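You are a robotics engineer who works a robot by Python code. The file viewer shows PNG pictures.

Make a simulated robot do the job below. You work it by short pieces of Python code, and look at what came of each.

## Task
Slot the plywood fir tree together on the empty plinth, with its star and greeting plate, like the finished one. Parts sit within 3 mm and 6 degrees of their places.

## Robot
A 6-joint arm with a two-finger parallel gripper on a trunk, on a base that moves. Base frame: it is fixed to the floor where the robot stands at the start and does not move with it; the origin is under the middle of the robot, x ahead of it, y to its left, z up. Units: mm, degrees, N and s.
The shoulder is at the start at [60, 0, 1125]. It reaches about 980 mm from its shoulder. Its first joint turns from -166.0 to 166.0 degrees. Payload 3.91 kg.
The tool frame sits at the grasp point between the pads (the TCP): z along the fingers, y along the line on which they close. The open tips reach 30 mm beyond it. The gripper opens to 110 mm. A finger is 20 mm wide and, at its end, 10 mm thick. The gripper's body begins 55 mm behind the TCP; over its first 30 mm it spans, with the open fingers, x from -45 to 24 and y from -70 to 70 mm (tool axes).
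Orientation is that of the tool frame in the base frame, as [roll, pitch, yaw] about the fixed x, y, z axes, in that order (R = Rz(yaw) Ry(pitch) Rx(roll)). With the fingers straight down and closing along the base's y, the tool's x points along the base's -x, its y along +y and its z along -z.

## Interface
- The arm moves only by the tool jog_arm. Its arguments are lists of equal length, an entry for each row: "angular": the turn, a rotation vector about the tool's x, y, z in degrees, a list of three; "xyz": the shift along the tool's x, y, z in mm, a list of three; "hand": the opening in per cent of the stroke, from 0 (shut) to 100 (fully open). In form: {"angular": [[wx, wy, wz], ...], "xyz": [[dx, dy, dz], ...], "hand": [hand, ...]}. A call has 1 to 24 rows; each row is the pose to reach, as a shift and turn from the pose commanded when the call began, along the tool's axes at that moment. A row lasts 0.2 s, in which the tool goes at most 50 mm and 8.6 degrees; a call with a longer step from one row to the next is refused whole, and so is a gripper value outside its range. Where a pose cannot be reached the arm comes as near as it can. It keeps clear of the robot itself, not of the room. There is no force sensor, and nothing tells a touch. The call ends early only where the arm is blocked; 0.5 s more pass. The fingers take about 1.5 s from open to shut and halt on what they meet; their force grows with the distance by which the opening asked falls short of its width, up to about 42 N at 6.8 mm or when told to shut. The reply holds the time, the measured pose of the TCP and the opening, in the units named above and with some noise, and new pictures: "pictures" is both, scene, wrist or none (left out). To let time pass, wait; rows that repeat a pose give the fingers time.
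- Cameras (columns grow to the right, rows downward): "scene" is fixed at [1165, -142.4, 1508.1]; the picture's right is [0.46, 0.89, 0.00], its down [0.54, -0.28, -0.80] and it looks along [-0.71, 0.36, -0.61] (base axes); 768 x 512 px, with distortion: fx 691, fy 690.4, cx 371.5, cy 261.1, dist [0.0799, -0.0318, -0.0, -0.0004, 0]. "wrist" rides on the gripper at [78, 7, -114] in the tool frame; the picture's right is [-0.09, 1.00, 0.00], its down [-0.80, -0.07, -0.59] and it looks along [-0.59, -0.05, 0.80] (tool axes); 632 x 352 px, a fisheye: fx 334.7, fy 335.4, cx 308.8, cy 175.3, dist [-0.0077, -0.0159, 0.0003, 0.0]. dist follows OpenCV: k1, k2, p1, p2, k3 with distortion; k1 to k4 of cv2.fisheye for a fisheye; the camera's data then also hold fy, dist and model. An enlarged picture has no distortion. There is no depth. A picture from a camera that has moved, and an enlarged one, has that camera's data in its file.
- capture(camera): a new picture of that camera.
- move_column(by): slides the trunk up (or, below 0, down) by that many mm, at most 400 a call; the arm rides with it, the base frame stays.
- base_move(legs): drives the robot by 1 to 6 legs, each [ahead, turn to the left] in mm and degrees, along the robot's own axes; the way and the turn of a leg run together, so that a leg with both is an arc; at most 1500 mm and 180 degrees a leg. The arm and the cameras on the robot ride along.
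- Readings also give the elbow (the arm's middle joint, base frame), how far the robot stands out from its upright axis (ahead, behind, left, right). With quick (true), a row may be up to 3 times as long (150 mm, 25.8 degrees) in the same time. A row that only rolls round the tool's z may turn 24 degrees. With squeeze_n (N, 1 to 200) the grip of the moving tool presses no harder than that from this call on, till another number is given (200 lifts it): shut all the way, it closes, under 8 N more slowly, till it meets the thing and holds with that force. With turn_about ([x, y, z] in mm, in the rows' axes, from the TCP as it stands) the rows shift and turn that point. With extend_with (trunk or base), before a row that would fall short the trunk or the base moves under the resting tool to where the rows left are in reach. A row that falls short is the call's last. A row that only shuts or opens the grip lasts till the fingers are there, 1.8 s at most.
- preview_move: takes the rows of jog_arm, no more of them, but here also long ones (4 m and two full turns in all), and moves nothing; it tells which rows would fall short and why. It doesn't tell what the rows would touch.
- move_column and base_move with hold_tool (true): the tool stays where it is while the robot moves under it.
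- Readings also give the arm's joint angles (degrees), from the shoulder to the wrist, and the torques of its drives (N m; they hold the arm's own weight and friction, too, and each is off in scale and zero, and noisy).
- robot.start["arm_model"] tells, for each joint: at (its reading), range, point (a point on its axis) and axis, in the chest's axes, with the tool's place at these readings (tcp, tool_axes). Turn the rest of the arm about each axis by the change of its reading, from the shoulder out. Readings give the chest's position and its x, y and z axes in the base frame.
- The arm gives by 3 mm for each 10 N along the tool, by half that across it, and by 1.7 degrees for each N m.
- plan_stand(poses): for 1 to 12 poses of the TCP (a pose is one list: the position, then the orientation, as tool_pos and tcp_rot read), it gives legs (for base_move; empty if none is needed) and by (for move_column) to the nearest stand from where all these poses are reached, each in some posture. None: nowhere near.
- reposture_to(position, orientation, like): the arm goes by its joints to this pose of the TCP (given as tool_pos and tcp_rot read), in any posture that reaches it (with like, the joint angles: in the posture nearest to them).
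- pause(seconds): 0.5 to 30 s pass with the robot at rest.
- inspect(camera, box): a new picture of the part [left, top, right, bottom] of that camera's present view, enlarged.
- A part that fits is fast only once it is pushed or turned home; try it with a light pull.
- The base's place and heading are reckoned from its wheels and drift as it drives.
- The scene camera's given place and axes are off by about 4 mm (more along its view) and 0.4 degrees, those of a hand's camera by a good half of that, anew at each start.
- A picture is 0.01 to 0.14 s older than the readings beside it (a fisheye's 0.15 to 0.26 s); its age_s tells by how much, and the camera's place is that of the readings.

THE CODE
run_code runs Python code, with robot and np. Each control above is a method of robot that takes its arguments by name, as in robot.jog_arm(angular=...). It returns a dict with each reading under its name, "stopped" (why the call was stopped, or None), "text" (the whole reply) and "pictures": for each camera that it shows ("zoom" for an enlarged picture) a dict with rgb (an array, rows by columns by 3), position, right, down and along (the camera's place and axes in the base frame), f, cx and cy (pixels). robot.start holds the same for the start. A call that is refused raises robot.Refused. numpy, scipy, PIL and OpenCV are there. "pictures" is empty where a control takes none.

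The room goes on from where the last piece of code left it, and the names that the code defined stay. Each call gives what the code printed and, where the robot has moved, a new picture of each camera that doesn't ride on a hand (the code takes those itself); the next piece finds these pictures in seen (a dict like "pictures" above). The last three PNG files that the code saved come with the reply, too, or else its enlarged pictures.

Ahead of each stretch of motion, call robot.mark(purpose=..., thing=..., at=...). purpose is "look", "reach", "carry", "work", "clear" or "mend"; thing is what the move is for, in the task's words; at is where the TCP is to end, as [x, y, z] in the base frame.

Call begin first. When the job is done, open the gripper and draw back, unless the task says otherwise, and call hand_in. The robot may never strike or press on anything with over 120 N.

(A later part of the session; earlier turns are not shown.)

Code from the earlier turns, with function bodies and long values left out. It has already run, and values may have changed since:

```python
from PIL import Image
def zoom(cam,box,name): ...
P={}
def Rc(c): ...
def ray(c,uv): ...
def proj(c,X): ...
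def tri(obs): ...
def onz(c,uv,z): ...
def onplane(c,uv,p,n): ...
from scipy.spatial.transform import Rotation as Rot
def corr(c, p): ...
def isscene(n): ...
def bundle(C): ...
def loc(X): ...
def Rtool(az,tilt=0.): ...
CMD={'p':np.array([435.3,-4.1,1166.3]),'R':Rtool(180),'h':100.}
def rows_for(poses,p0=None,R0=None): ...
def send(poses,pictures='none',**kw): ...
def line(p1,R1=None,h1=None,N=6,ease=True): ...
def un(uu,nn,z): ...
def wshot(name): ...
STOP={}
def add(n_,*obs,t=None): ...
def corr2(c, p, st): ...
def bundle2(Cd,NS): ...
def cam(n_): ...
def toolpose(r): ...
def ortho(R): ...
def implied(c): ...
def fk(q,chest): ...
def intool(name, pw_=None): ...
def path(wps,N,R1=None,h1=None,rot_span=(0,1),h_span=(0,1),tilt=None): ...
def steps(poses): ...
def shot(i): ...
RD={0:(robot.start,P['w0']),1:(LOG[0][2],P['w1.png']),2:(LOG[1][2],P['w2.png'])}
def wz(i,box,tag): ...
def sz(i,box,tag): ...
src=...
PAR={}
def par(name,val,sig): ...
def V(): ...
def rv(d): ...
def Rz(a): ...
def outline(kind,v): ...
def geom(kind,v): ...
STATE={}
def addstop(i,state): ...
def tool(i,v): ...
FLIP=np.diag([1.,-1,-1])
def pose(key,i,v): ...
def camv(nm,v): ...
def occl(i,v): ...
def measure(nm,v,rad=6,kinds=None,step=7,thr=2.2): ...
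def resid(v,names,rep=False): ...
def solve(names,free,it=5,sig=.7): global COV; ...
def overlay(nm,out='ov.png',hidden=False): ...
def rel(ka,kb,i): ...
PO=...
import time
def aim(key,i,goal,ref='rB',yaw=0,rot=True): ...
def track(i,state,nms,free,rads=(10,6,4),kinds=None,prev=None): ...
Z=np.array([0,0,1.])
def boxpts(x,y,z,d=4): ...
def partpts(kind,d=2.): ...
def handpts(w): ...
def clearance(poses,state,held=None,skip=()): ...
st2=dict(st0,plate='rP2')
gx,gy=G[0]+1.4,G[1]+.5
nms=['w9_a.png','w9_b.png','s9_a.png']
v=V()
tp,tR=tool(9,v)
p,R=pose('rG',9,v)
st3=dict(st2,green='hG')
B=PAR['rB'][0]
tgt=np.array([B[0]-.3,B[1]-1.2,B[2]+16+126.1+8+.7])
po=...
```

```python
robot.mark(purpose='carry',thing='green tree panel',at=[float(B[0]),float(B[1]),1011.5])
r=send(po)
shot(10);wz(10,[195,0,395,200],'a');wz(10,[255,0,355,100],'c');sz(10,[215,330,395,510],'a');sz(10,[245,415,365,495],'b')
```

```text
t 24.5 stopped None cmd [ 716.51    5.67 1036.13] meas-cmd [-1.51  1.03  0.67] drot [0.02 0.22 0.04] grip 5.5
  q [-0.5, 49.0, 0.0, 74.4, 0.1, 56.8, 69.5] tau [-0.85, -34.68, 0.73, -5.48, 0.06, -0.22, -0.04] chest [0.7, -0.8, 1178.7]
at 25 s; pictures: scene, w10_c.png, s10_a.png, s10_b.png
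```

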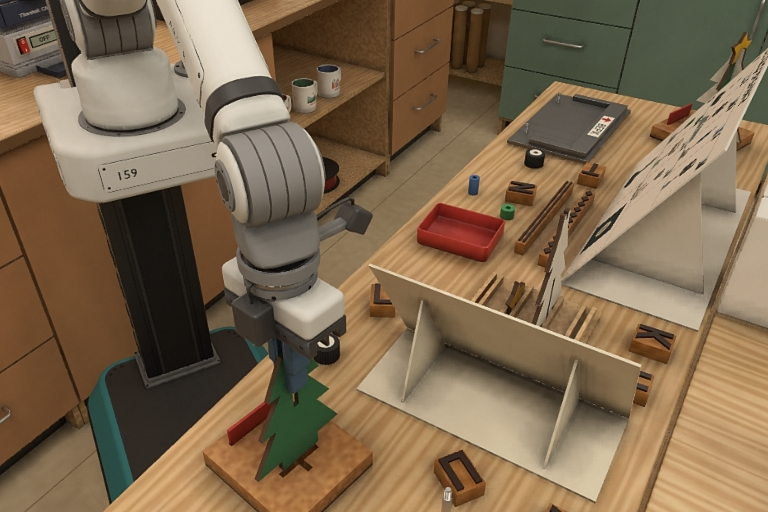

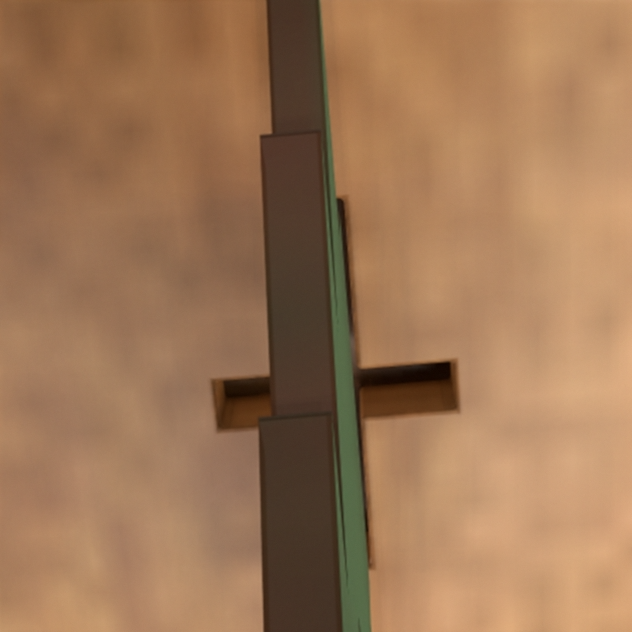

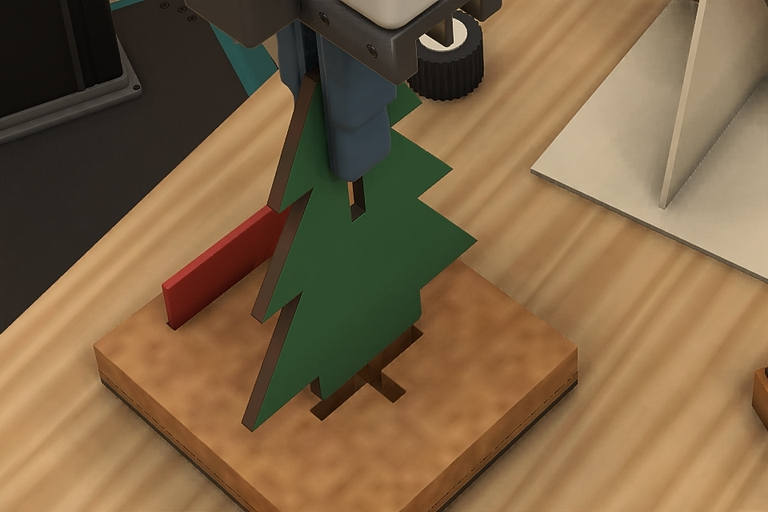

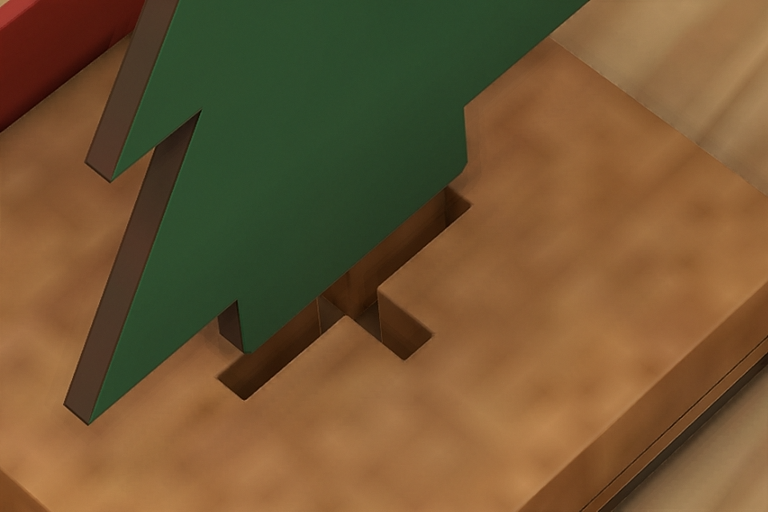

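```python
s2=src[src.index('def outline'):src.index('def geom')].replace('2*ch','ch');exec(s2)
for k,j in (('shG',2),('shW',6)): PAR[k][0][j]=PAR[k][1][j]=1.5
PAR['shG'][0][1]=PAR['shG'][1][1]=15.8;PAR['shW'][0][5]=PAR['shW'][1][5]=15.8
nms=['w10_a.png','w10_c.png','s10_a.png','s10_b.png']
addstop(10,st3)
X,E=geom('green',V());print(X[:5])
PO[:]=[('s10_b.png','green','hG',20,(89,425)),('s10_b.png','green','hG',44,(64,404)),('s10_a.png','green','hG',3,(477,240)),('s10_a.png','green','hG',7,(423,102)),
 ('w10_c.png','green','hG',7,(330,413)),('w10_c.png','green','hG',31,(259,418)),('w10_c.png','green','hG',5,(319,131)),('w10_c.png','green','hG',29,(261,135)),
 ('w10_c.png','plinth','rB',8+3,(458,359)),('w10_c.png','plinth','rB',8+9,(217,432)),('w10_c.png','plinth','rB',8+5,(348,196))]
solve(nms,['t10','hG']);print(resid(V(),nms)[0]*2);PO.clear()
for rad in (6,4,3):
    for nm in nms: measure(nm,V(),rad)
    solve(nms,['t10','hG','shG','rP2'],it=3)
resid(V(),nms,True)
for k in ['t10','hG','shG','rP2']: print(k,PAR[k][0],COV[k])
def show(key,i,pts,ref='rB'):
    v=V();pa,Ra=pose(key,i,v);pb,Rb=pose(ref,i,v)
    print(key,'in',ref,[Rb.T@(pa+Ra@np.array(q,float)-pb) for q in pts],'rot',rel(key,ref,i)[1])
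show('hG',10,[(0,0,-16),(0,0,140)]);show('rP2',10,[(0,0,0),(0,0,39)])
overlay('s10_b.png','ov1.png');overlay('w10_c.png','ov2.png');overlay('w10_a.png','ov3.png')
```

```text
[[ 24.5   -2.98 -15.8 ]
 [ 26.    -2.98 -14.3 ]
 [ 26.    -2.98   0.  ]
 [ 57.86  -2.98   0.  ]
 [ 27.98  -2.98  50.07]]
[ 1.48 -0.65 -1.22  1.03  2.13 -1.93 -1.43  0.19 -0.44  1.06  6.08 -2.83
  0.26  0.66  1.06 -1.04 -0.21 -0.94 -0.76  0.74 -0.87  0.36]
w10_a.png 577 med 0.46 p90 1.37
w10_c.png 481 med 0.27 p90 0.99
s10_a.png 399 med 0.26 p90 0.55
s10_b.png 443 med 0.32 p90 0.73
t10 [ 1.08  0.72 -0.29  0.07 -0.13  0.02] [0.12 0.08 0.14 0.03 0.04 0.04]
hG [  0.17  -0.16 125.55   0.08  -0.09   0.09] [0.05 0.02 0.15 0.01 0.03 0.03]
shG [ 25.84  15.75   1.41  12.33 139.01   4.88   1.71   3.58  63.78] [0.04 0.11 0.18 0.07 0.12 0.06 0.1  0.05 0.38]
rP2 [649.92 -18.96 870.06   0.04  -0.25 110.95] [0.27 0.23 0.21 0.52 0.29 0.15]
hG in rB [array([0.82, 0.01, 9.29]), array([  0.17,  -0.35, 165.28])] rot [ 0.13 -0.24  0.25]
rP2 in rB [array([ -0.32,  71.71, -15.27]), array([-0.48, 71.68, 23.73])] rot [ 0.04 -0.24  0.09]
at 25 s; pictures: ov1.png, ov2.png, ov3.png
```

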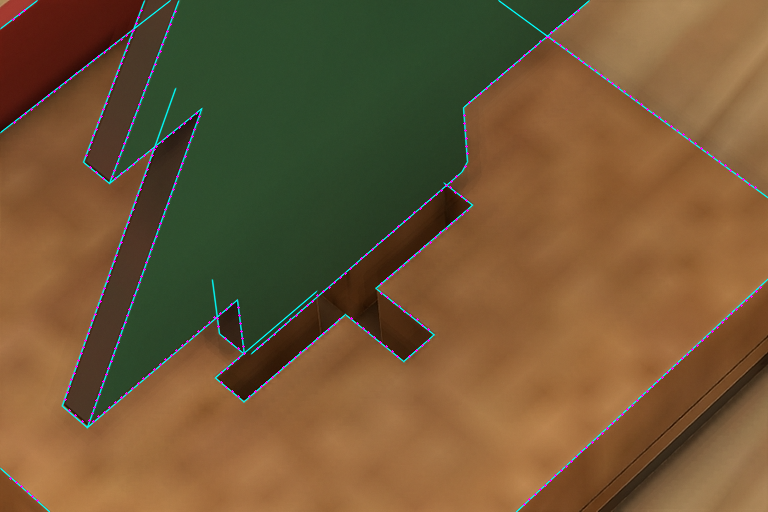

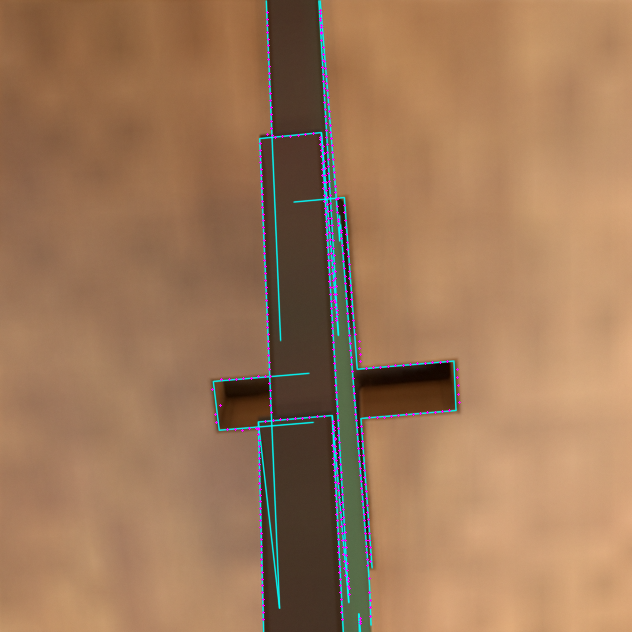

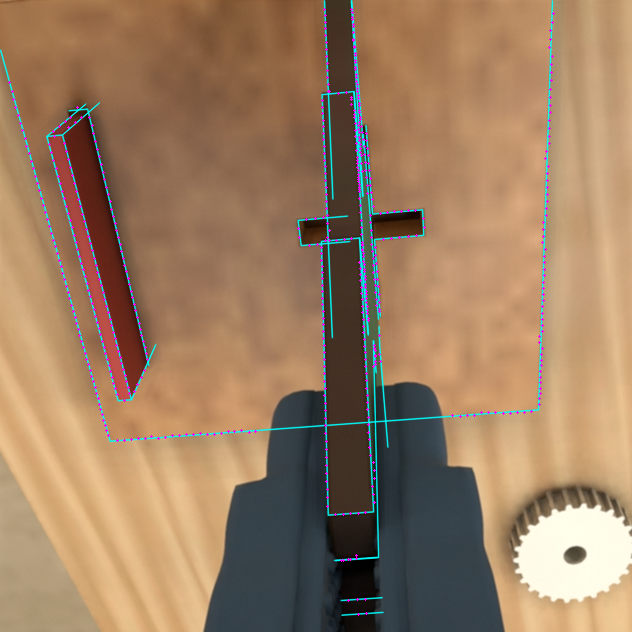

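```python
# wrist pictures taken before the arm had settled get their own loose pose
for i in (1,2,4):
    RD[100+i]=RD[i];addstop(100+i,STATE[i]);PAR[f't{100+i}'][0]=PAR[f't{i}'][0].copy();PAR[f't{100+i}'][2][:]=[3,3,4,.2,.2,.3]
    for k in STOP:
        if STOP[k]==i and not isscene(k): STOP[k]=100+i
ALL=['s_pl.png','w_pl.png','s_r1.png','w_r1.png','w_r2.png','w1_a.png','w1_b.png','s1_a.png','w2_a.png','s2_a.png','w3_a.png','w4_a.png','w4_b.png','w4_c.png','s4_a.png','s4_b.png',
     'w6_b.png','s6_b.png','w7_b.png','s7_b.png','w9_a.png','w9_b.png','s9_a.png']+nms
def glob(ALL,n_it=2):
    for _ in range(n_it):
        for nm in ALL: measure(nm,V(),3.5)
        solve(ALL,[k for k in PAR if not(k[0]=='t' and int(k[1:]) not in {STOP[a] for a in ALL})],it=2)
    resid(V(),ALL,True)
t0=time.time();glob(ALL);print(time.time()-t0)
for k in COV: print(k,PAR[k][0],COV[k])
show('hG',10,[(0,0,-16),(0,0,140)]);show('rP2',10,[(0,0,0),(0,0,39)])
```

```text
s_pl.png 344 med 0.14 p90 0.55
w_pl.png 235 med 0.2 p90 0.75
s_r1.png 470 med 0.15 p90 0.43
w_r1.png 398 med 0.16 p90 0.6
w_r2.png 658 med 0.24 p90 0.52
w1_a.png 263 med 0.27 p90 1.89
w1_b.png 287 med 0.25 p90 0.83
s1_a.png 473 med 0.16 p90 0.47
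w2_a.png 230 med 0.44 p90 1.52
s2_a.png 409 med 0.3 p90 0.7
w3_a.png 159 med 0.2 p90 0.93
w4_a.png 214 med 0.45 p90 1.69
w4_b.png 188 med 0.14 p90 0.69
w4_c.png 240 med 0.49 p90 1.04
s4_a.png 348 med 0.15 p90 0.57
s4_b.png 327 med 0.28 p90 1.03
w6_b.png 201 med 0.14 p90 0.55
s6_b.png 244 med 0.23 p90 0.92
w7_b.png 194 med 0.12 p90 0.37
s7_b.png 177 med 0.2 p90 0.4
w9_a.png 548 med 0.25 p90 2.14
w9_b.png 423 med 0.14 p90 0.5
s9_a.png 398 med 0.18 p90 0.51
w10_a.png 582 med 0.47 p90 1.46
w10_c.png 478 med 0.21 p90 0.96
s10_a.png 399 med 0.24 p90 0.46
s10_b.png 440 med 0.23 p90 0.52
38.46433186531067
ps [ 3.82 -1.15 -5.17  0.12  0.23  0.17] [0.83 0.86 0.97 0.04 0.05 0.05]
pw [ 0.43 -1.   -0.76 -0.15  0.04 -0.08] [0.41 0.57 0.69 0.05 0.06 0.06]
shB [ 61.69 -51.8   87.77  71.82  36.6    2.52  26.59   3.51  17.57   3.54] [0.07 0.07 0.1  0.08 0.05 0.02 0.04 0.01 0.03 0.01]
rB [716.87   6.83 885.7    0.    -0.01 110.78] [0.41 0.44 0.68 0.02 0.02 0.06]
shP [35.67 39.11  3.87] [0.05 0.12 0.02]
shT [57.79 27.95 49.9  46.86 18.   94.81 33.83  5.97] [0.08 0.08 0.08 0.06 0.08 0.12 0.05 0.01]
shG [ 25.86  15.78   1.38  12.11 139.58   4.84   1.6    3.58  63.52] [0.05 0.11 0.18 0.06 0.17 0.04 0.06 0.03 0.29]
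shW [  3.28  64.01   4.4    2.    17.    15.8    1.5   12.04 140.07   9.95
 165.74   5.15   1.27   3.39 155.78] [0.04 0.16 1.   1.5  1.   1.5  0.5  0.08 0.29 0.08 0.19 0.13 0.15 0.06
 0.21]
shS [29.9  16.    3.4  -7.14  5.96] [0.04 0.04 0.6  0.13 0.02]
rP [574.37 348.02 870.87  -0.14  -0.04 120.39] [0.53 0.57 0.71 0.15 0.13 0.07]
rS [613.   370.76 894.63   0.01  -0.   120.41] [0.53 0.58 0.7  0.08 0.08 0.07]
rW [651.75 393.5  886.44  -0.03   0.   120.41] [0.54 0.6  0.71 0.04 0.05 0.06]
rG [690.46 416.21 886.54  -0.01   0.05 120.43] [0.56 0.62 0.71 0.04 0.05 0.06]
hP [-0.02  0.12 52.74 -0.08 -0.43 -0.09] [0.48 0.35 0.7  0.06 0.07 0.09]
t0 [-0.45  0.13 -0.35 -0.05 -0.05 -0.13] [0.43 0.44 0.36 0.05 0.05 0.05]
t1 [0. 0. 0. 0. 0. 0.] [0.55 0.55 0.55 0.09 0.09 0.09]
t2 [0. 0. 0. 0. 0. 0.] [0.55 0.55 0.55 0.09 0.09 0.09]
t3 [ 0.32 -0.72  0.43 -0.02 -0.02  0.01] [0.33 0.33 0.32 0.08 0.08 0.06]
t4 [-0.52  0.05 -0.05 -0.05  0.07  0.07] [0.39 0.29 0.42 0.08 0.09 0.07]
t6 [-0.55  0.2  -0.15 -0.   -0.03  0.03] [0.29 0.29 0.28 0.07 0.07 0.06]
t7 [ 0.27  0.19  0.1  -0.    0.04  0.05] [0.29 0.29 0.29 0.1  0.09 0.07]
rP2 [649.77 -19.09 870.28   0.07  -0.11 111.04] [0.46 0.47 0.68 0.54 0.3  0.17]
t9 [-0.12 -0.03 -0.42 -0.01 -0.04 -0.02] [0.37 0.37 0.3  0.05 0.05 0.05]
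hG [  0.31   0.09 125.81   0.02   0.01   0.04] [0.49 0.35 0.69 0.05 0.06 0.07]
t10 [ 1.21  0.29  0.54  0.13 -0.06  0.02] [0.3  0.29 0.28 0.05 0.06 0.05]
t101 [ 0.18 -0.21  0.4  -0.19  0.05  0.21] [0.35 0.32 0.29 0.06 0.09 0.06]
t102 [ 1.21 -0.31  0.84 -0.03  0.06  0.08] [0.32 0.33 0.31 0.12 0.11 0.06]
t104 [-0.3  -0.08  0.05  0.11 -0.06 -0.06] [0.3  0.32 0.31 0.13 0.09 0.05]
hG in rB [array([ 0.74, -0.09,  9.49]), array([  0.15,  -0.38, 165.49])] rot [ 0.11 -0.22  0.28]
rP2 in rB [array([ -0.43,  71.93, -15.43]), array([-0.51, 71.88, 23.57])] rot [ 0.07 -0.11  0.27]
at 25 s; pictures: none, as the robot has not moved
```

```python
robot.mark(purpose='work',thing='green tree panel',at=[float(B[0]),float(B[1]),1011.5])
v=V();pb,Rb=pose('rB',0,v)
p0=CMD['p']+Rb@np.array([-.7,.12,0]);R1=CMD['R']
r=send([(p0-Z*d,R1,0) for d in (3.5,7,9.5,12,13.5,13.5)])
shot(11);wz(11,[195,0,395,200],'a');wz(11,[255,0,355,100],'c');sz(11,[215,330,395,510],'a');sz(11,[245,415,365,495],'b')
nms=['w11_a.png','w11_c.png','s11_a.png','s11_b.png']
track(11,st3,nms,[],prev=(10,-2))
show('hG',11,[(0,0,-16),(0,0,140)])
overlay('s11_b.png','ov1.png');overlay('w11_c.png','ov2.png')
```

```text
t 25.8 stopped None cmd [ 716.65    4.97 1022.63] meas-cmd [0.45 0.33 5.57] drot [-0.07  0.19  0.14] grip 5.5
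  q [-0.5, 49.9, 0.0, 74.0, 0.0, 56.4, 69.4] tau [-0.33, -26.2, 0.93, -3.43, -0.02, -0.94, -0.19] chest [-2.1, 0.5, 1178.1]
w11_a.png 580 med 0.67 p90 1.79
w11_c.png 481 med 0.26 p90 1.0
s11_a.png 395 med 0.23 p90 0.45
s11_b.png 453 med 0.34 p90 0.66
tool-cmd [0.44 1.17 5.67] [0.13 0.4  0.11] vs readings [ 0.3   0.16  0.08  0.15  0.17 -0.04]
hG in rB [array([0.25, 0.76, 0.8 ]), array([ -0.44,  -0.17, 156.8 ])] rot [ 0.34 -0.25  0.23]
at 26 s; pictures: scene, s11_b.png, ov1.png, ov2.png
```

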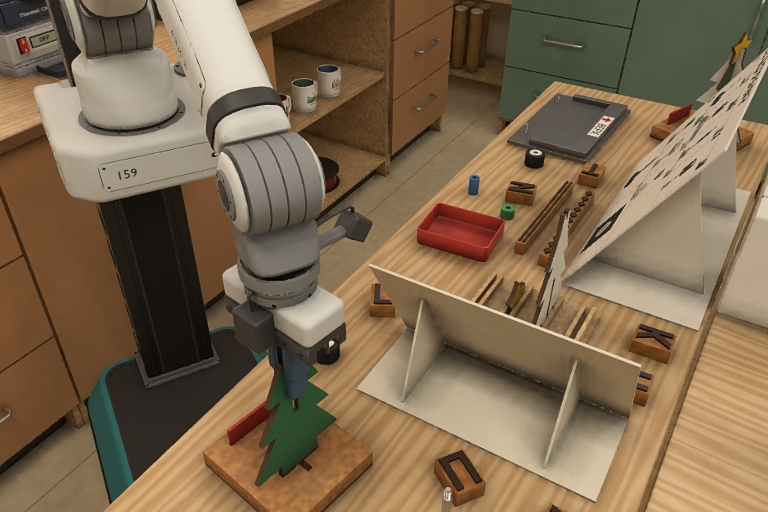

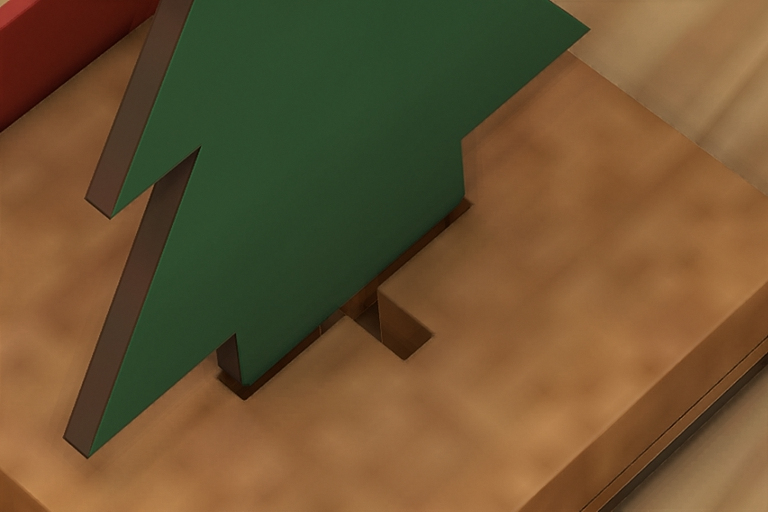

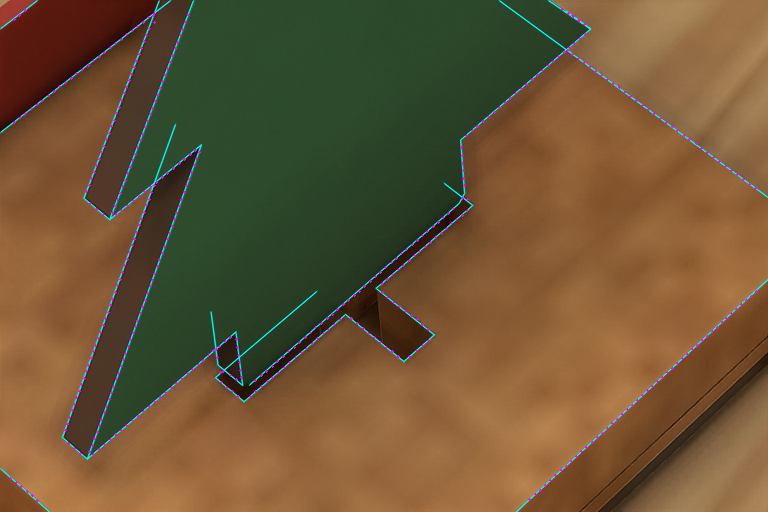

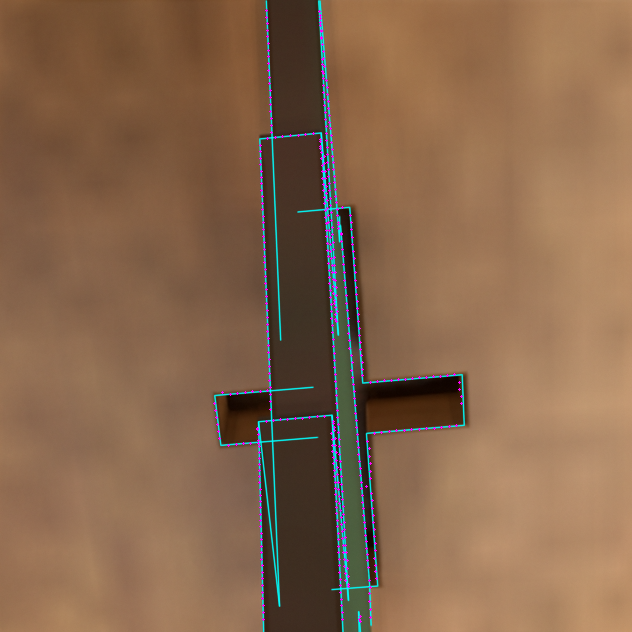

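```python
robot.mark(purpose='mend',thing='green tree panel',at=[float(B[0]),float(B[1]),1023.5])
p0=CMD['p'].copy();ey=Rb[:,1]
r=send([(p0+Z*dz+ey*dy,R1,0) for dz,dy in [(3.6,-.3),(3.8,-1.0),(3.5,-1.6),(2.5,-1.5),(0.5,-1.0),(0.5,-1.0)]])
shot(12);wz(12,[195,0,395,200],'a');wz(12,[255,0,355,100],'c');sz(12,[215,330,395,510],'a');sz(12,[245,415,365,495],'b')
nms=['w12_a.png','w12_c.png','s12_a.png','s12_b.png']
track(12,st3,nms,[],rads=(12,8,5,3))
show('hG',12,[(0,0,-16),(0,0,140)])
overlay('s12_b.png','ov1.png');overlay('w12_c.png','ov2.png')
```

```text
t 27.2 stopped None cmd [ 717.59    5.32 1023.13] meas-cmd [-0.39  0.18  5.27] drot [-0.16  0.15  0.14] grip 5.5
  q [-0.5, 50.0, 0.0, 73.8, -0.1, 56.6, 69.6] tau [0.05, -25.8, 1.08, -3.58, 0.11, -0.81, -0.13] chest [-2.0, 0.4, 1178.1]
w12_a.png 580 med 0.65 p90 1.45
w12_c.png 477 med 0.9 p90 1.56
s12_a.png 397 med 0.26 p90 0.46
s12_b.png 459 med 0.28 p90 0.6
tool-cmd [0.11 0.95 5.23] [0.03 0.41 0.09] vs readings [ 0.16  0.85 -0.45  0.18  0.13 -0.07]
hG in rB [array([-0.07,  0.25,  0.85]), array([ -0.51,  -0.79, 156.85])] rot [ 0.38 -0.16  0.21]
at 27 s; pictures: scene, s12_b.png, ov1.png, ov2.png
```

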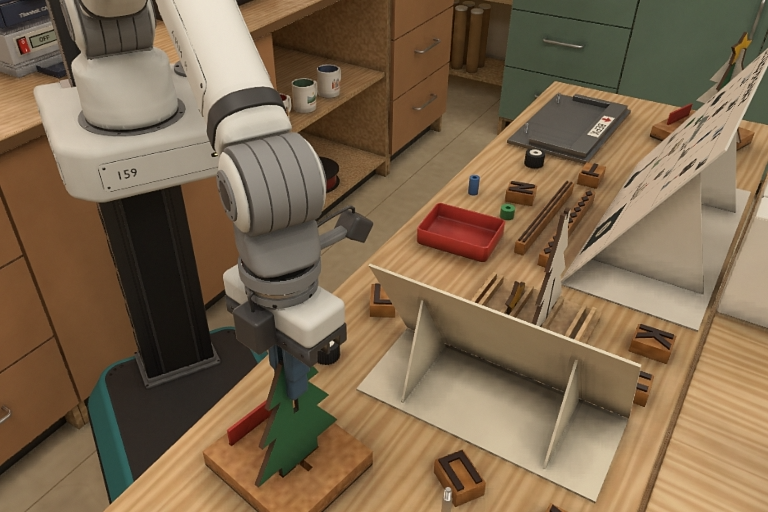

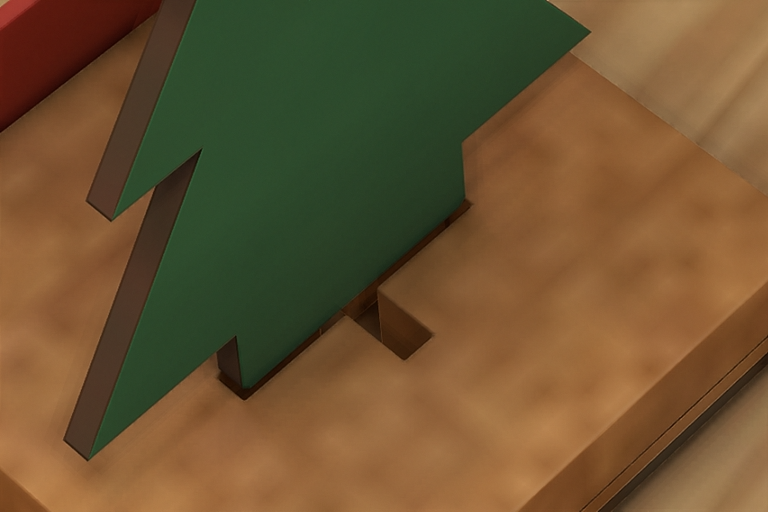

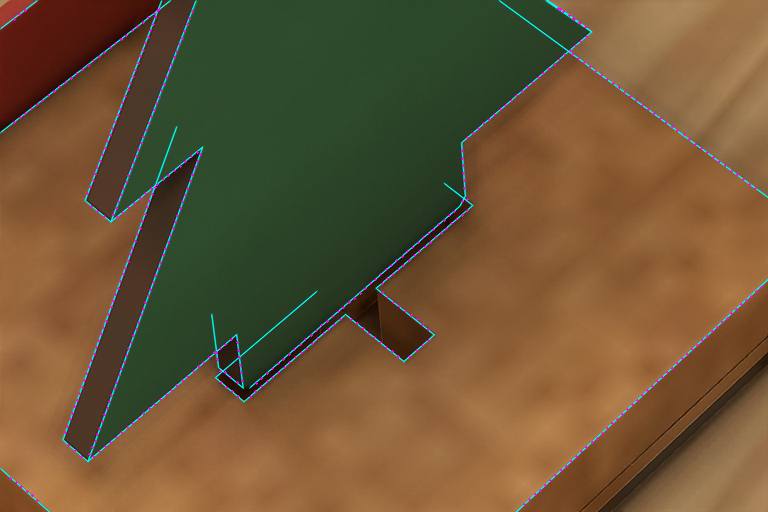

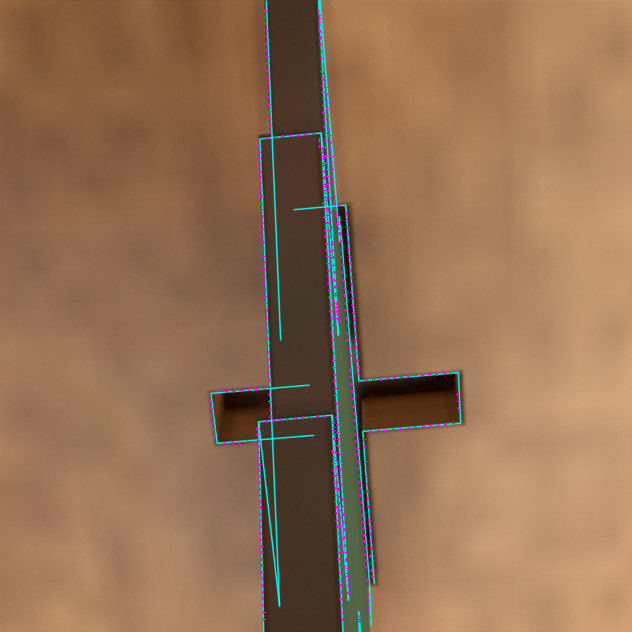

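```python
p0=CMD['p'].copy()
r=send([(p0+Z*dz,R1,0) for dz in (4.5,5.6,5.6)])
shot(13);wz(13,[195,0,395,200],'a');wz(13,[265,15,345,95],'c');sz(13,[215,330,395,510],'a');sz(13,[245,415,365,495],'b')
nms=['w13_a.png','w13_c.png','s13_a.png','s13_b.png']
track(13,st3,nms,[],rads=(12,8,5,3))
show('hG',13,[(0,0,-16),(0,0,140)])
overlay('s13_b.png','ov1.png');overlay('w13_c.png','ov2.png');Image.fromarray(P['w13_c.png']['rgb']).save('ov3.png')
```

```text
t 28.0 stopped None cmd [ 717.59    5.32 1028.73] meas-cmd [-1.69 -0.22  0.77] drot [0.19 0.07 0.14] grip 5.5
  q [-0.5, 49.7, 0.0, 74.2, 0.1, 56.3, 69.4] tau [-0.44, -34.74, 0.8, -5.57, 0.08, -0.03, -0.08] chest [0.1, -0.3, 1179.0]
w13_a.png 582 med 0.63 p90 1.4
w13_c.png 549 med 0.62 p90 1.42
s13_a.png 398 med 0.28 p90 0.62
s13_b.png 458 med 0.32 p90 0.68
tool-cmd [-0.15  0.79 -0.25] [0.26 0.12 0.13] vs readings [ 0.56  0.78 -0.83  0.12  0.01 -0.02]
hG in rB [array([ 0.15, -0.31,  0.98]), array([ -0.59,  -0.4 , 156.98])] rot [ 0.03 -0.27  0.26]
at 28 s; pictures: scene, ov1.png, ov2.png, ov3.png
```

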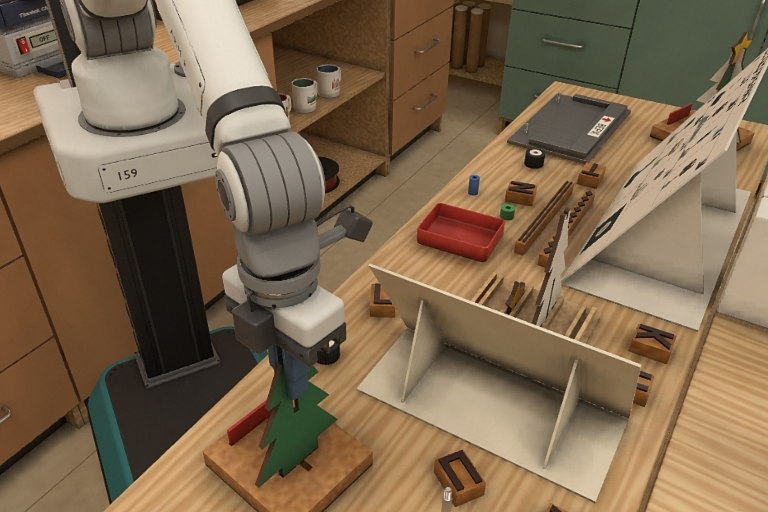

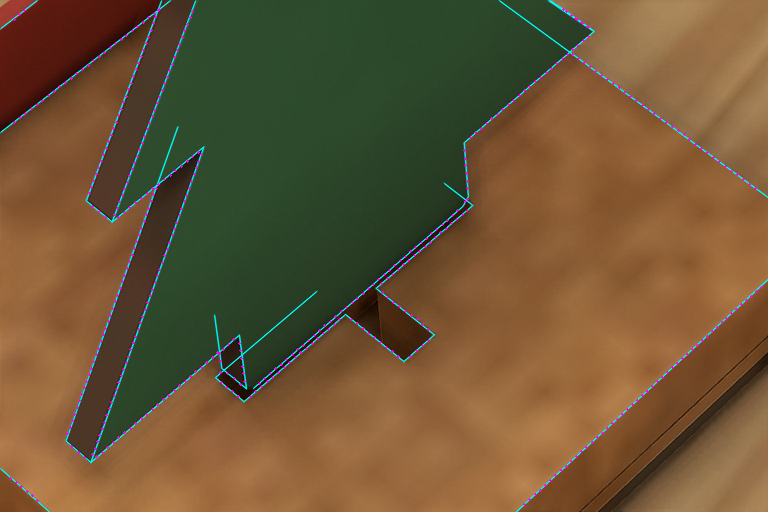

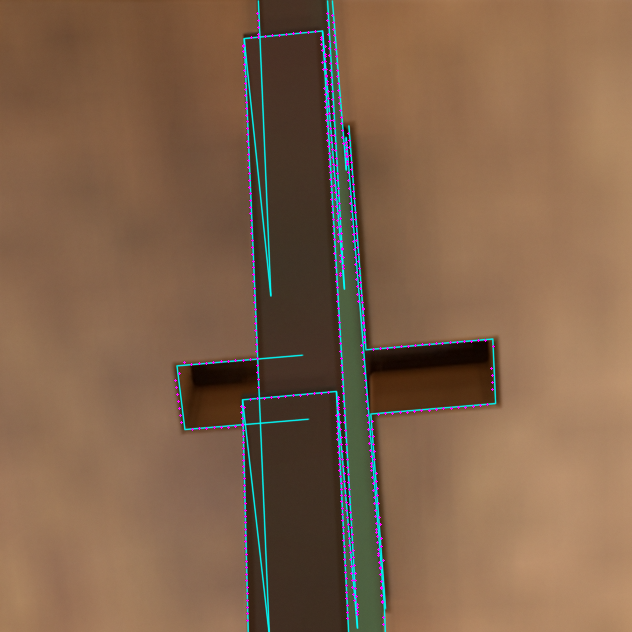

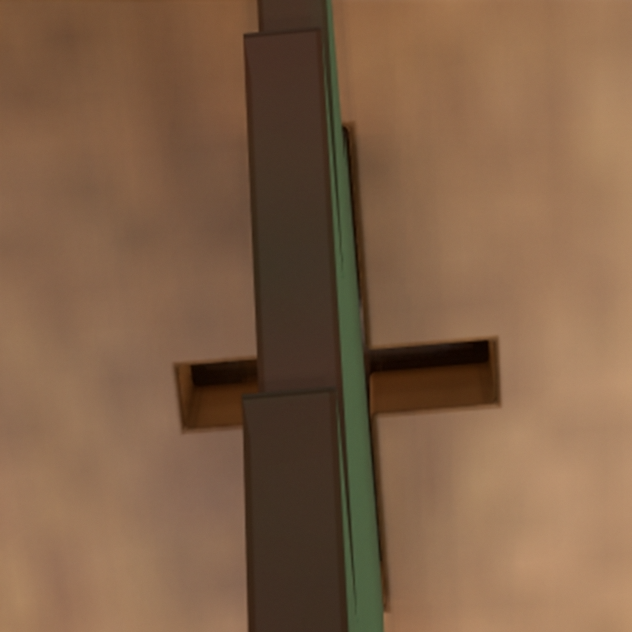

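```python
wz(13,[290,20,330,60],'d');wz(13,[295,65,335,105],'e')
a=P['w13_d.png']['rgb'];b=P['w13_e.png']['rgb']
Image.fromarray(np.clip(np.hstack([a,b]).astype(float)*1.5,0,255).astype(np.uint8)).save('ov1.png')
im=P['w13_c.png']['rgb'].astype(float)
for y in (160,220,290,450,520,580):
    x0=int(335+(y-130)*0.075);print(y,x0,[tuple(int(t) for t in im[y-3:y+4,x].mean(0)[:2]) for x in range(x0,x0+28)])
print(P['w13_c.png']['f'],P['w13_d.png']['f'])
```

```text
160 337 [(77, 91), (77, 93), (76, 91), (75, 89), (74, 87), (73, 84), (71, 82), (69, 79), (64, 72), (55, 60), (43, 41), (31, 22), (26, 12), (35, 17), (51, 29), (60, 38), (60, 37), (58, 36), (61, 39), (68, 45), (78, 54), (89, 65), (99, 73), (104, 77), (108, 80), (109, 81), (110, 82), (111, 82)]
220 341 [(77, 91), (78, 93), (76, 91), (76, 90), (75, 88), (75, 87), (73, 84), (72, 83), (73, 83), (70, 77), (57, 60), (42, 38), (31, 20), (36, 18), (49, 28), (57, 34), (62, 38), (66, 42), (70, 46), (75, 50), (84, 59), (96, 70), (105, 78), (114, 85), (119, 88), (122, 91), (123, 91), (124, 92)]
290 347 [(78, 94), (77, 93), (77, 92), (76, 90), (75, 88), (74, 87), (73, 84), (73, 83), (70, 80), (66, 73), (56, 59), (45, 40), (43, 30), (53, 34), (62, 40), (66, 41), (68, 43), (70, 45), (72, 48), (80, 56), (90, 65), (100, 74), (108, 81), (114, 85), (117, 88), (118, 89), (120, 90), (121, 91)]
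450 359 [(76, 93), (77, 94), (77, 94), (76, 93), (76, 92), (75, 90), (75, 88), (73, 86), (73, 85), (73, 82), (66, 72), (51, 52), (36, 30), (33, 21), (46, 28), (61, 40), (70, 47), (77, 52), (84, 58), (94, 67), (107, 79), (118, 89), (126, 96), (131, 99), (134, 102), (135, 102), (136, 104), (137, 104)]
520 364 [(77, 94), (77, 94), (77, 94), (77, 94), (77, 93), (76, 91), (75, 89), (74, 87), (74, 85), (75, 84), (72, 80), (64, 69), (49, 48), (37, 28), (44, 27), (60, 39), (68, 45), (72, 48), (78, 54), (89, 64), (100, 74), (112, 84), (120, 91), (125, 95), (128, 98), (129, 99), (130, 98), (131, 99)]
580 368 [(77, 94), (77, 94), (77, 94), (77, 94), (78, 94), (77, 93), (76, 91), (75, 90), (75, 88), (75, 85), (75, 83), (73, 78), (73, 70), (74, 59), (76, 53), (72, 45), (68, 41), (69, 43), (75, 49), (82, 56), (94, 67), (108, 79), (118, 88), (125, 94), (129, 97), (131, 98), (132, 98), (133, 99)]
2267.0 2357.6
at 28 s; pictures: w13_d.png, w13_e.png, ov1.png
```

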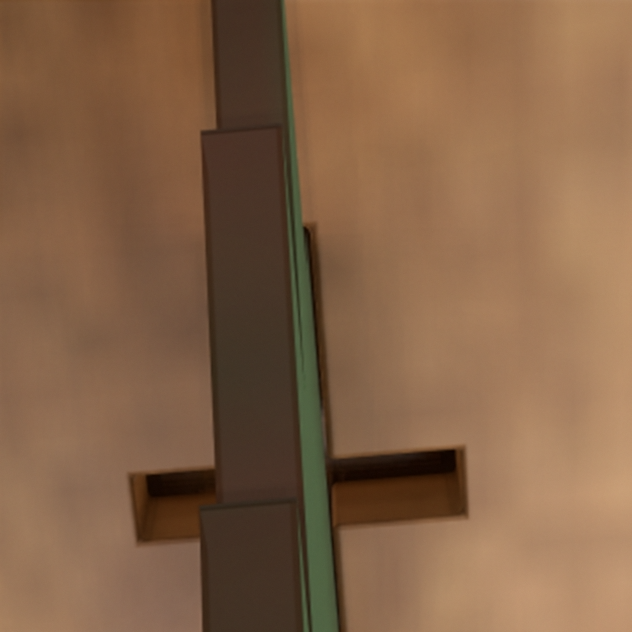

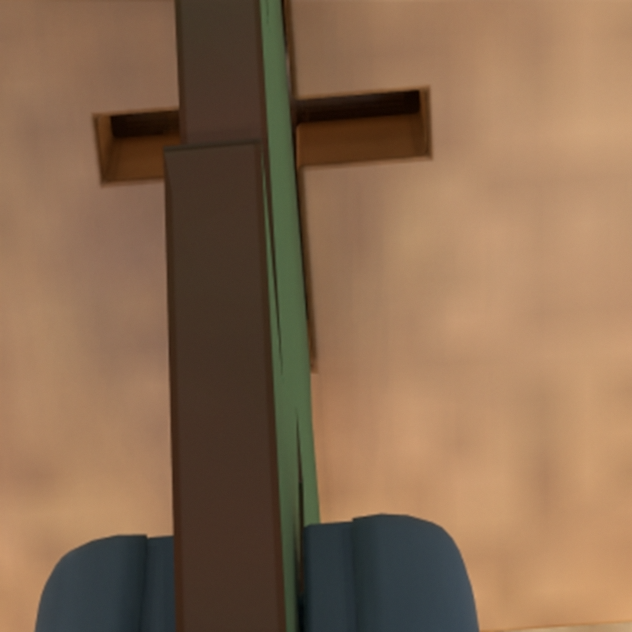

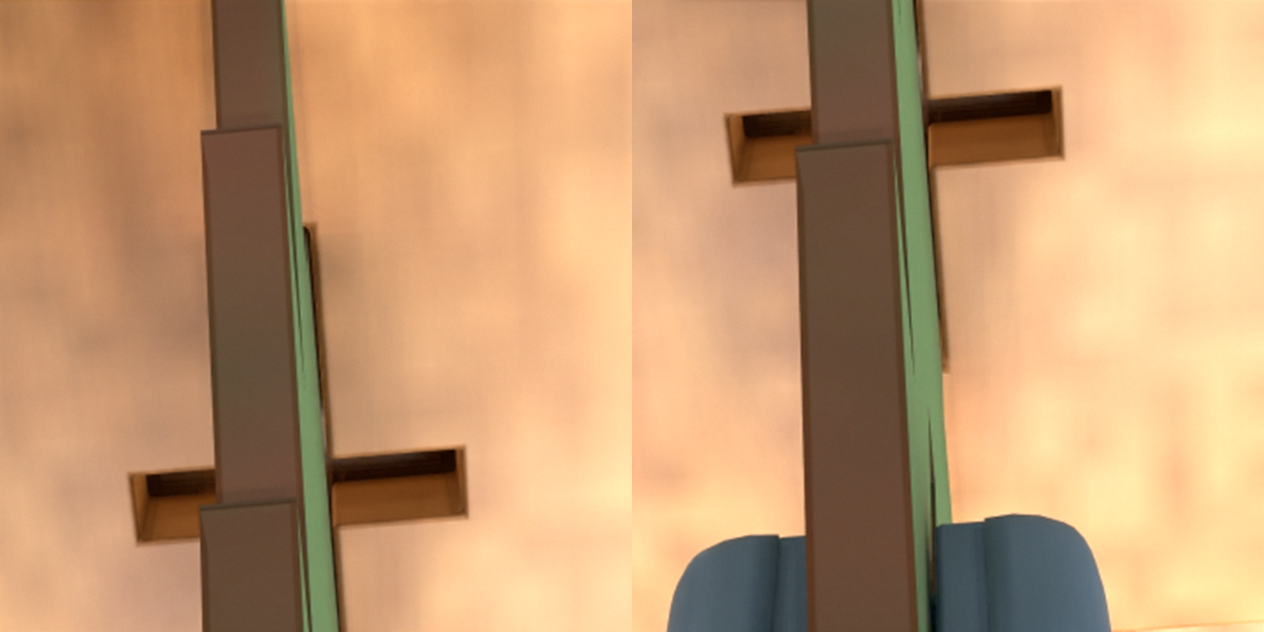

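```python
robot.mark(purpose='work',thing='green tree panel',at=[float(B[0]),float(B[1]),1011.5])
p0=CMD['p'].copy();R1=Rz(-.25)@CMD['R']
r=send([(p0-Z*dz,R1,0) for dz in (0.7,1.5,2.7,4.2,5.2,5.2)])
shot(14);wz(14,[195,0,395,200],'a');wz(14,[265,15,345,95],'c');sz(14,[215,330,395,510],'a');sz(14,[245,415,365,495],'b')
nms=['w14_a.png','w14_c.png','s14_a.png','s14_b.png']
track(14,st3,nms,[],rads=(12,8,5,3))
show('hG',14,[(0,0,-16),(0,0,140)])
overlay('s14_b.png','ov1.png');Image.fromarray(P['w14_c.png']['rgb']).save('ov3.png')
```

```text
t 29.2 stopped None cmd [ 717.59    5.32 1023.53] meas-cmd [ 0.31 -0.42  0.07] drot [ 0.02  0.22 -0.01] grip 5.5
  q [-0.4, 50.2, 0.0, 73.9, 0.0, 56.1, 69.9] tau [-0.51, -35.66, 0.98, -5.88, 0.06, -0.45, -0.06] chest [0.1, -0.3, 1179.1]
w14_a.png 539 med 0.68 p90 1.65
w14_c.png 445 med 0.33 p90 1.0
s14_a.png 378 med 0.26 p90 0.5
s14_b.png 429 med 0.29 p90 0.62
tool-cmd [0.89 0.61 0.62] [ 0.21  0.36 -0.12] vs readings [-0.13  0.95  0.47  0.16  0.07 -0.08]
hG in rB [array([-0.29, -0.64, -3.35]), array([ -1.14,  -1.38, 152.64])] rot [ 0.27 -0.31 -0.24]
at 29 s; pictures: scene, s14_b.png, ov1.png, ov3.png
```

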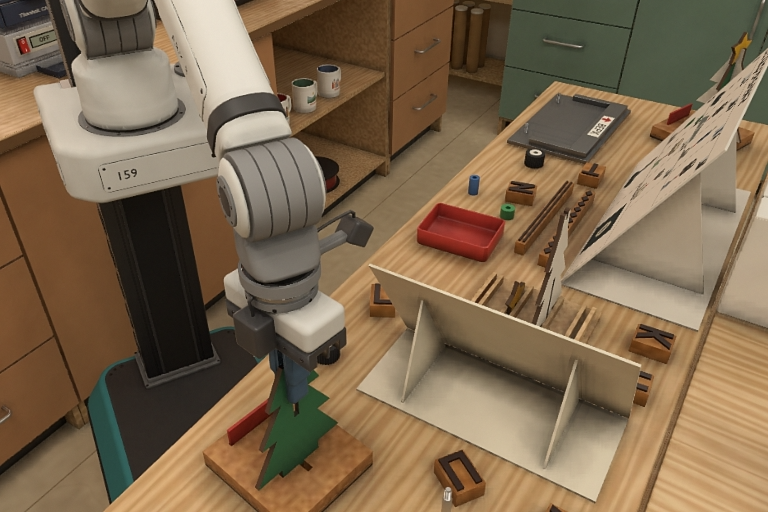

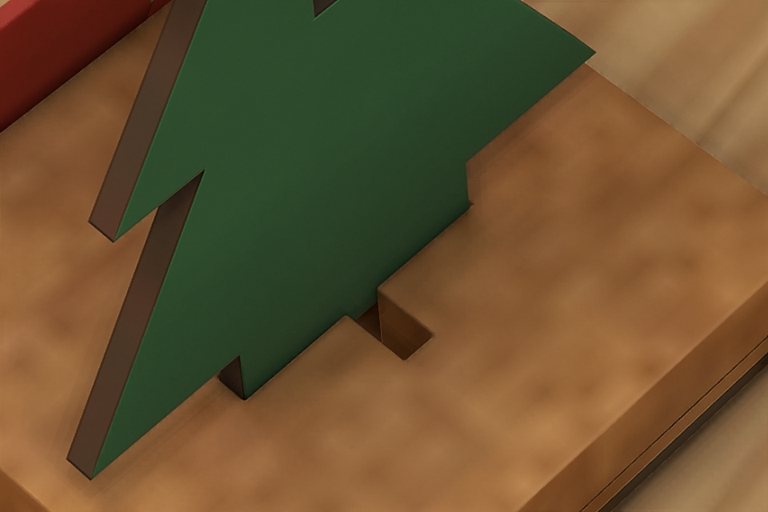

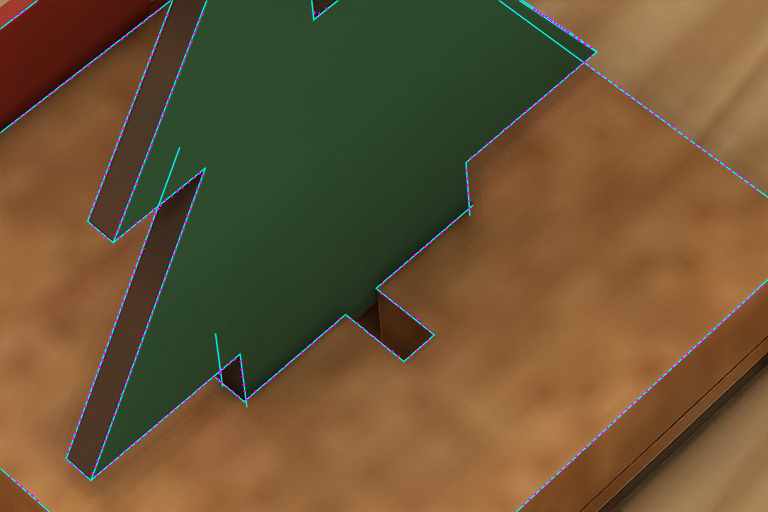

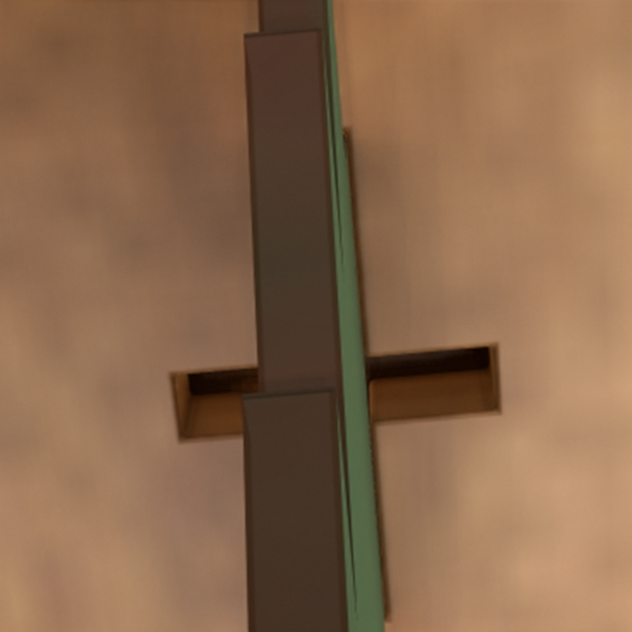

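```python
p0=CMD['p'].copy();ex=Rb[:,0]
r=send([(p0-Z*dz+(ey*.6+ex*.6)*min(1,dz/9),R1,0) for dz in (3,7,11,14,15.5,15.5)])
shot(15);wz(15,[195,0,395,200],'a');wz(15,[265,15,345,95],'c');sz(15,[215,330,395,510],'a');sz(15,[245,415,365,495],'b')
nms=['w15_a.png','w15_c.png','s15_a.png','s15_b.png']
track(15,st3,nms,[],rads=(12,8,5,3))
show('hG',15,[(0,0,0),(0,0,140)])
overlay('s15_b.png','ov1.png');overlay('w15_a.png','ov2.png')
```

```text
t 30.5 stopped None cmd [ 716.81    5.67 1008.03] meas-cmd [-0.71 -0.17  4.07] drot [-0.04  0.09 -0.11] grip 5.5
  q [-0.5, 51.1, 0.0, 74.3, -0.1, 54.8, 70.1] tau [-0.33, -27.79, 0.6, -4.07, -0.02, -0.41, -0.04] chest [-0.9, -0.5, 1179.1]
w15_a.png 555 med 0.81 p90 2.11
w15_c.png 457 med 0.41 p90 1.31
s15_a.png 380 med 0.27 p90 0.56
s15_b.png 479 med 0.33 p90 0.83
tool-cmd [1.09 0.88 4.56] [ 0.14  0.25 -0.21] vs readings [ 0.57  0.62  0.59  0.17  0.15 -0.14]
hG in rB [array([ 0.16, -0.55,  1.09]), array([ -0.34,  -1.04, 141.09])] rot [ 0.2  -0.2  -0.34]
at 31 s; pictures: scene, s15_b.png, ov1.png, ov2.png
```

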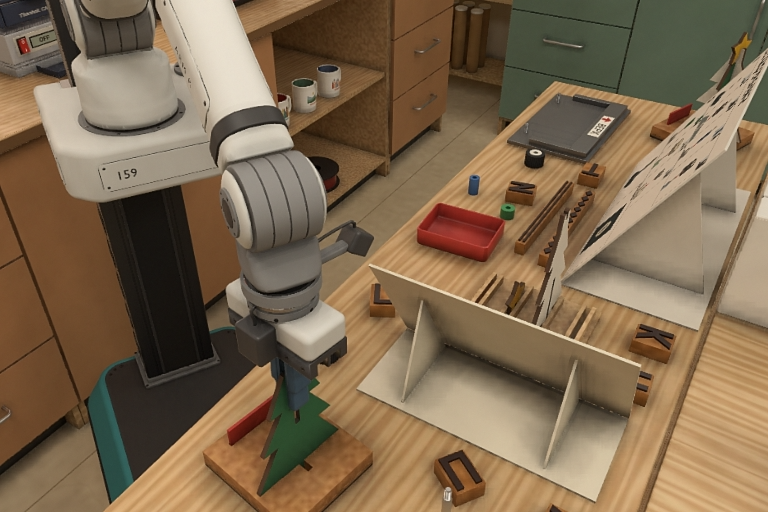

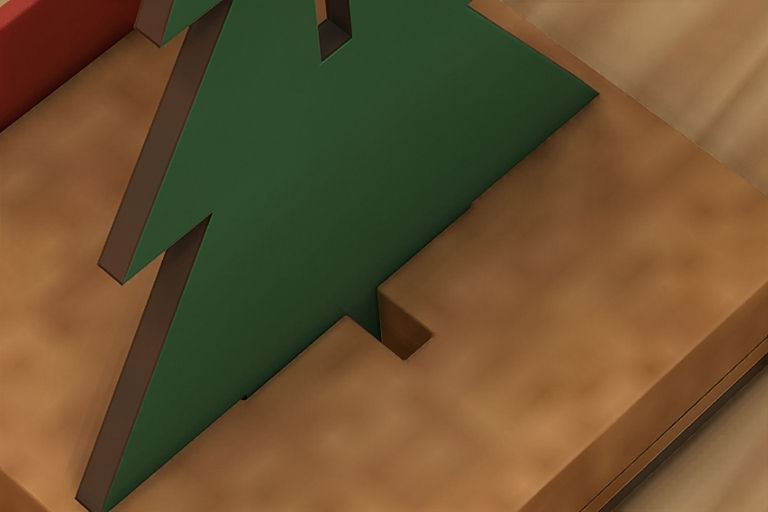

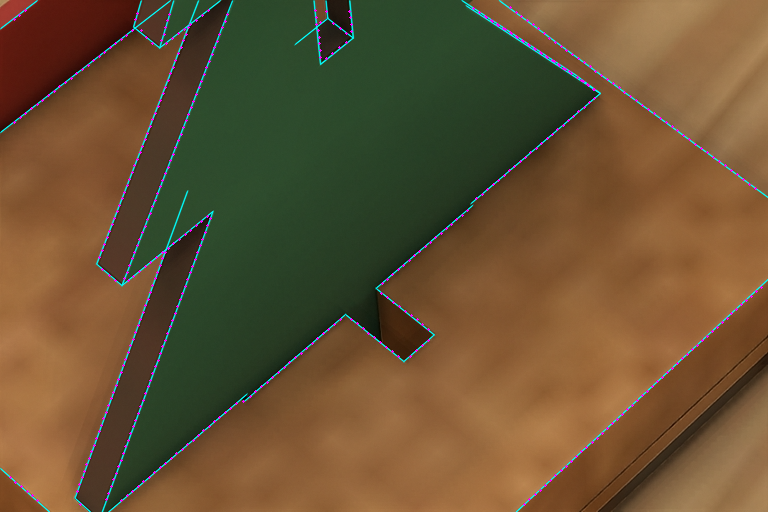

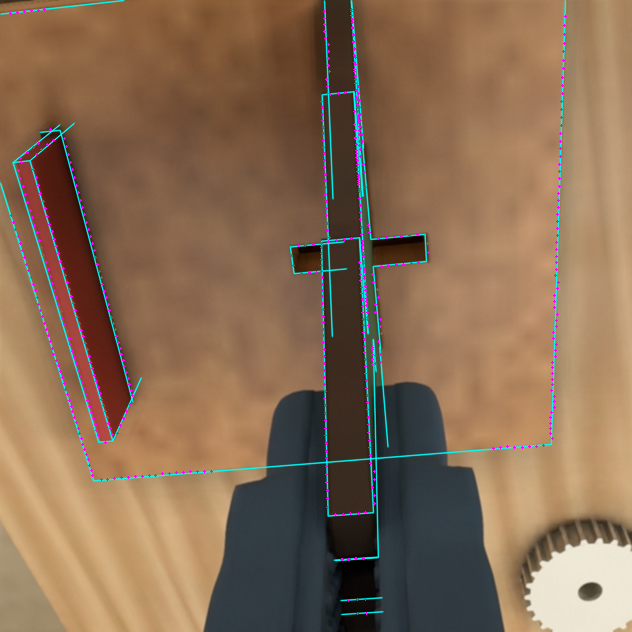

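```python
robot.mark(purpose='clear',thing='green tree panel',at=[716.8,5.7,1075.])
p0=CMD['p']+Z*3.6+ey*.4
r=send([(p0,CMD['R'],0),(p0,CMD['R'],21)])
p,R=pose('hG',15,V());par('rG2',[p[0],p[1],885.7,0,0,110.7],[1,1,.3,2,.3,1])
st4=dict(st2,green='rG2')
W_=PAR['rW'][0];wx,wy=W_[0]+1.1,W_[1]+.4
po=path([[p0[0],p0[1],1065],un(-300,640,1112),un(-185,690,1125),un(-50,748,1118),[wx,wy,1097],[wx,wy,1061.2]],18,Rtool(120.35),21,rot_span=(.2,.85))
po.append(po[-1])
print(np.array([loc(p[0]) for p in po]))
clearance(po,st4)
```

```text
t 31.4 stopped None cmd [ 716.44    5.53 1011.63] meas-cmd [ 2.56 -0.93  1.07] drot [-0.04  0.09 -0.11] grip 23.7
  q [-0.5, 51.0, 0.0, 74.6, -0.1, 54.6, 70.0] tau [-0.8, -34.6, 0.96, -5.47, 0.0, -0.06, -0.02] chest [0.4, -0.6, 1179.2]
[[-354.13  622.82 1027.27]
 [-354.13  622.82 1046.84]
 [-353.99  622.86 1067.15]
 [-340.54  626.77 1088.75]
 [-312.34  635.62 1107.57]
 [-284.44  646.18 1115.35]
 [-253.49  659.48 1120.36]
 [-219.78  674.59 1123.74]
 [-185.7   689.7  1125.  ]
 [-152.31  704.54 1124.56]
 [-119.37  719.46 1123.27]
 [ -87.65  733.31 1121.28]
 [ -57.87  745.15 1118.76]
 [ -26.06  754.57 1114.51]
 [   4.27  760.69 1106.02]
 [  13.85  762.35 1095.34]
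 [  13.85  762.35 1078.02]
 [  13.85  762.35 1061.2 ]
 [  13.85  762.35 1061.2 ]]
steps (np.float64(37.29852034229992), np.float64(1.3977923246258424)) clear {('hand', 'green'): (7.1, 0), ('hand', 'board'): (54.6, 8), ('hand', 'white'): (7.3, 16)}
every row is in reach
at 32 s; pictures: scene
```

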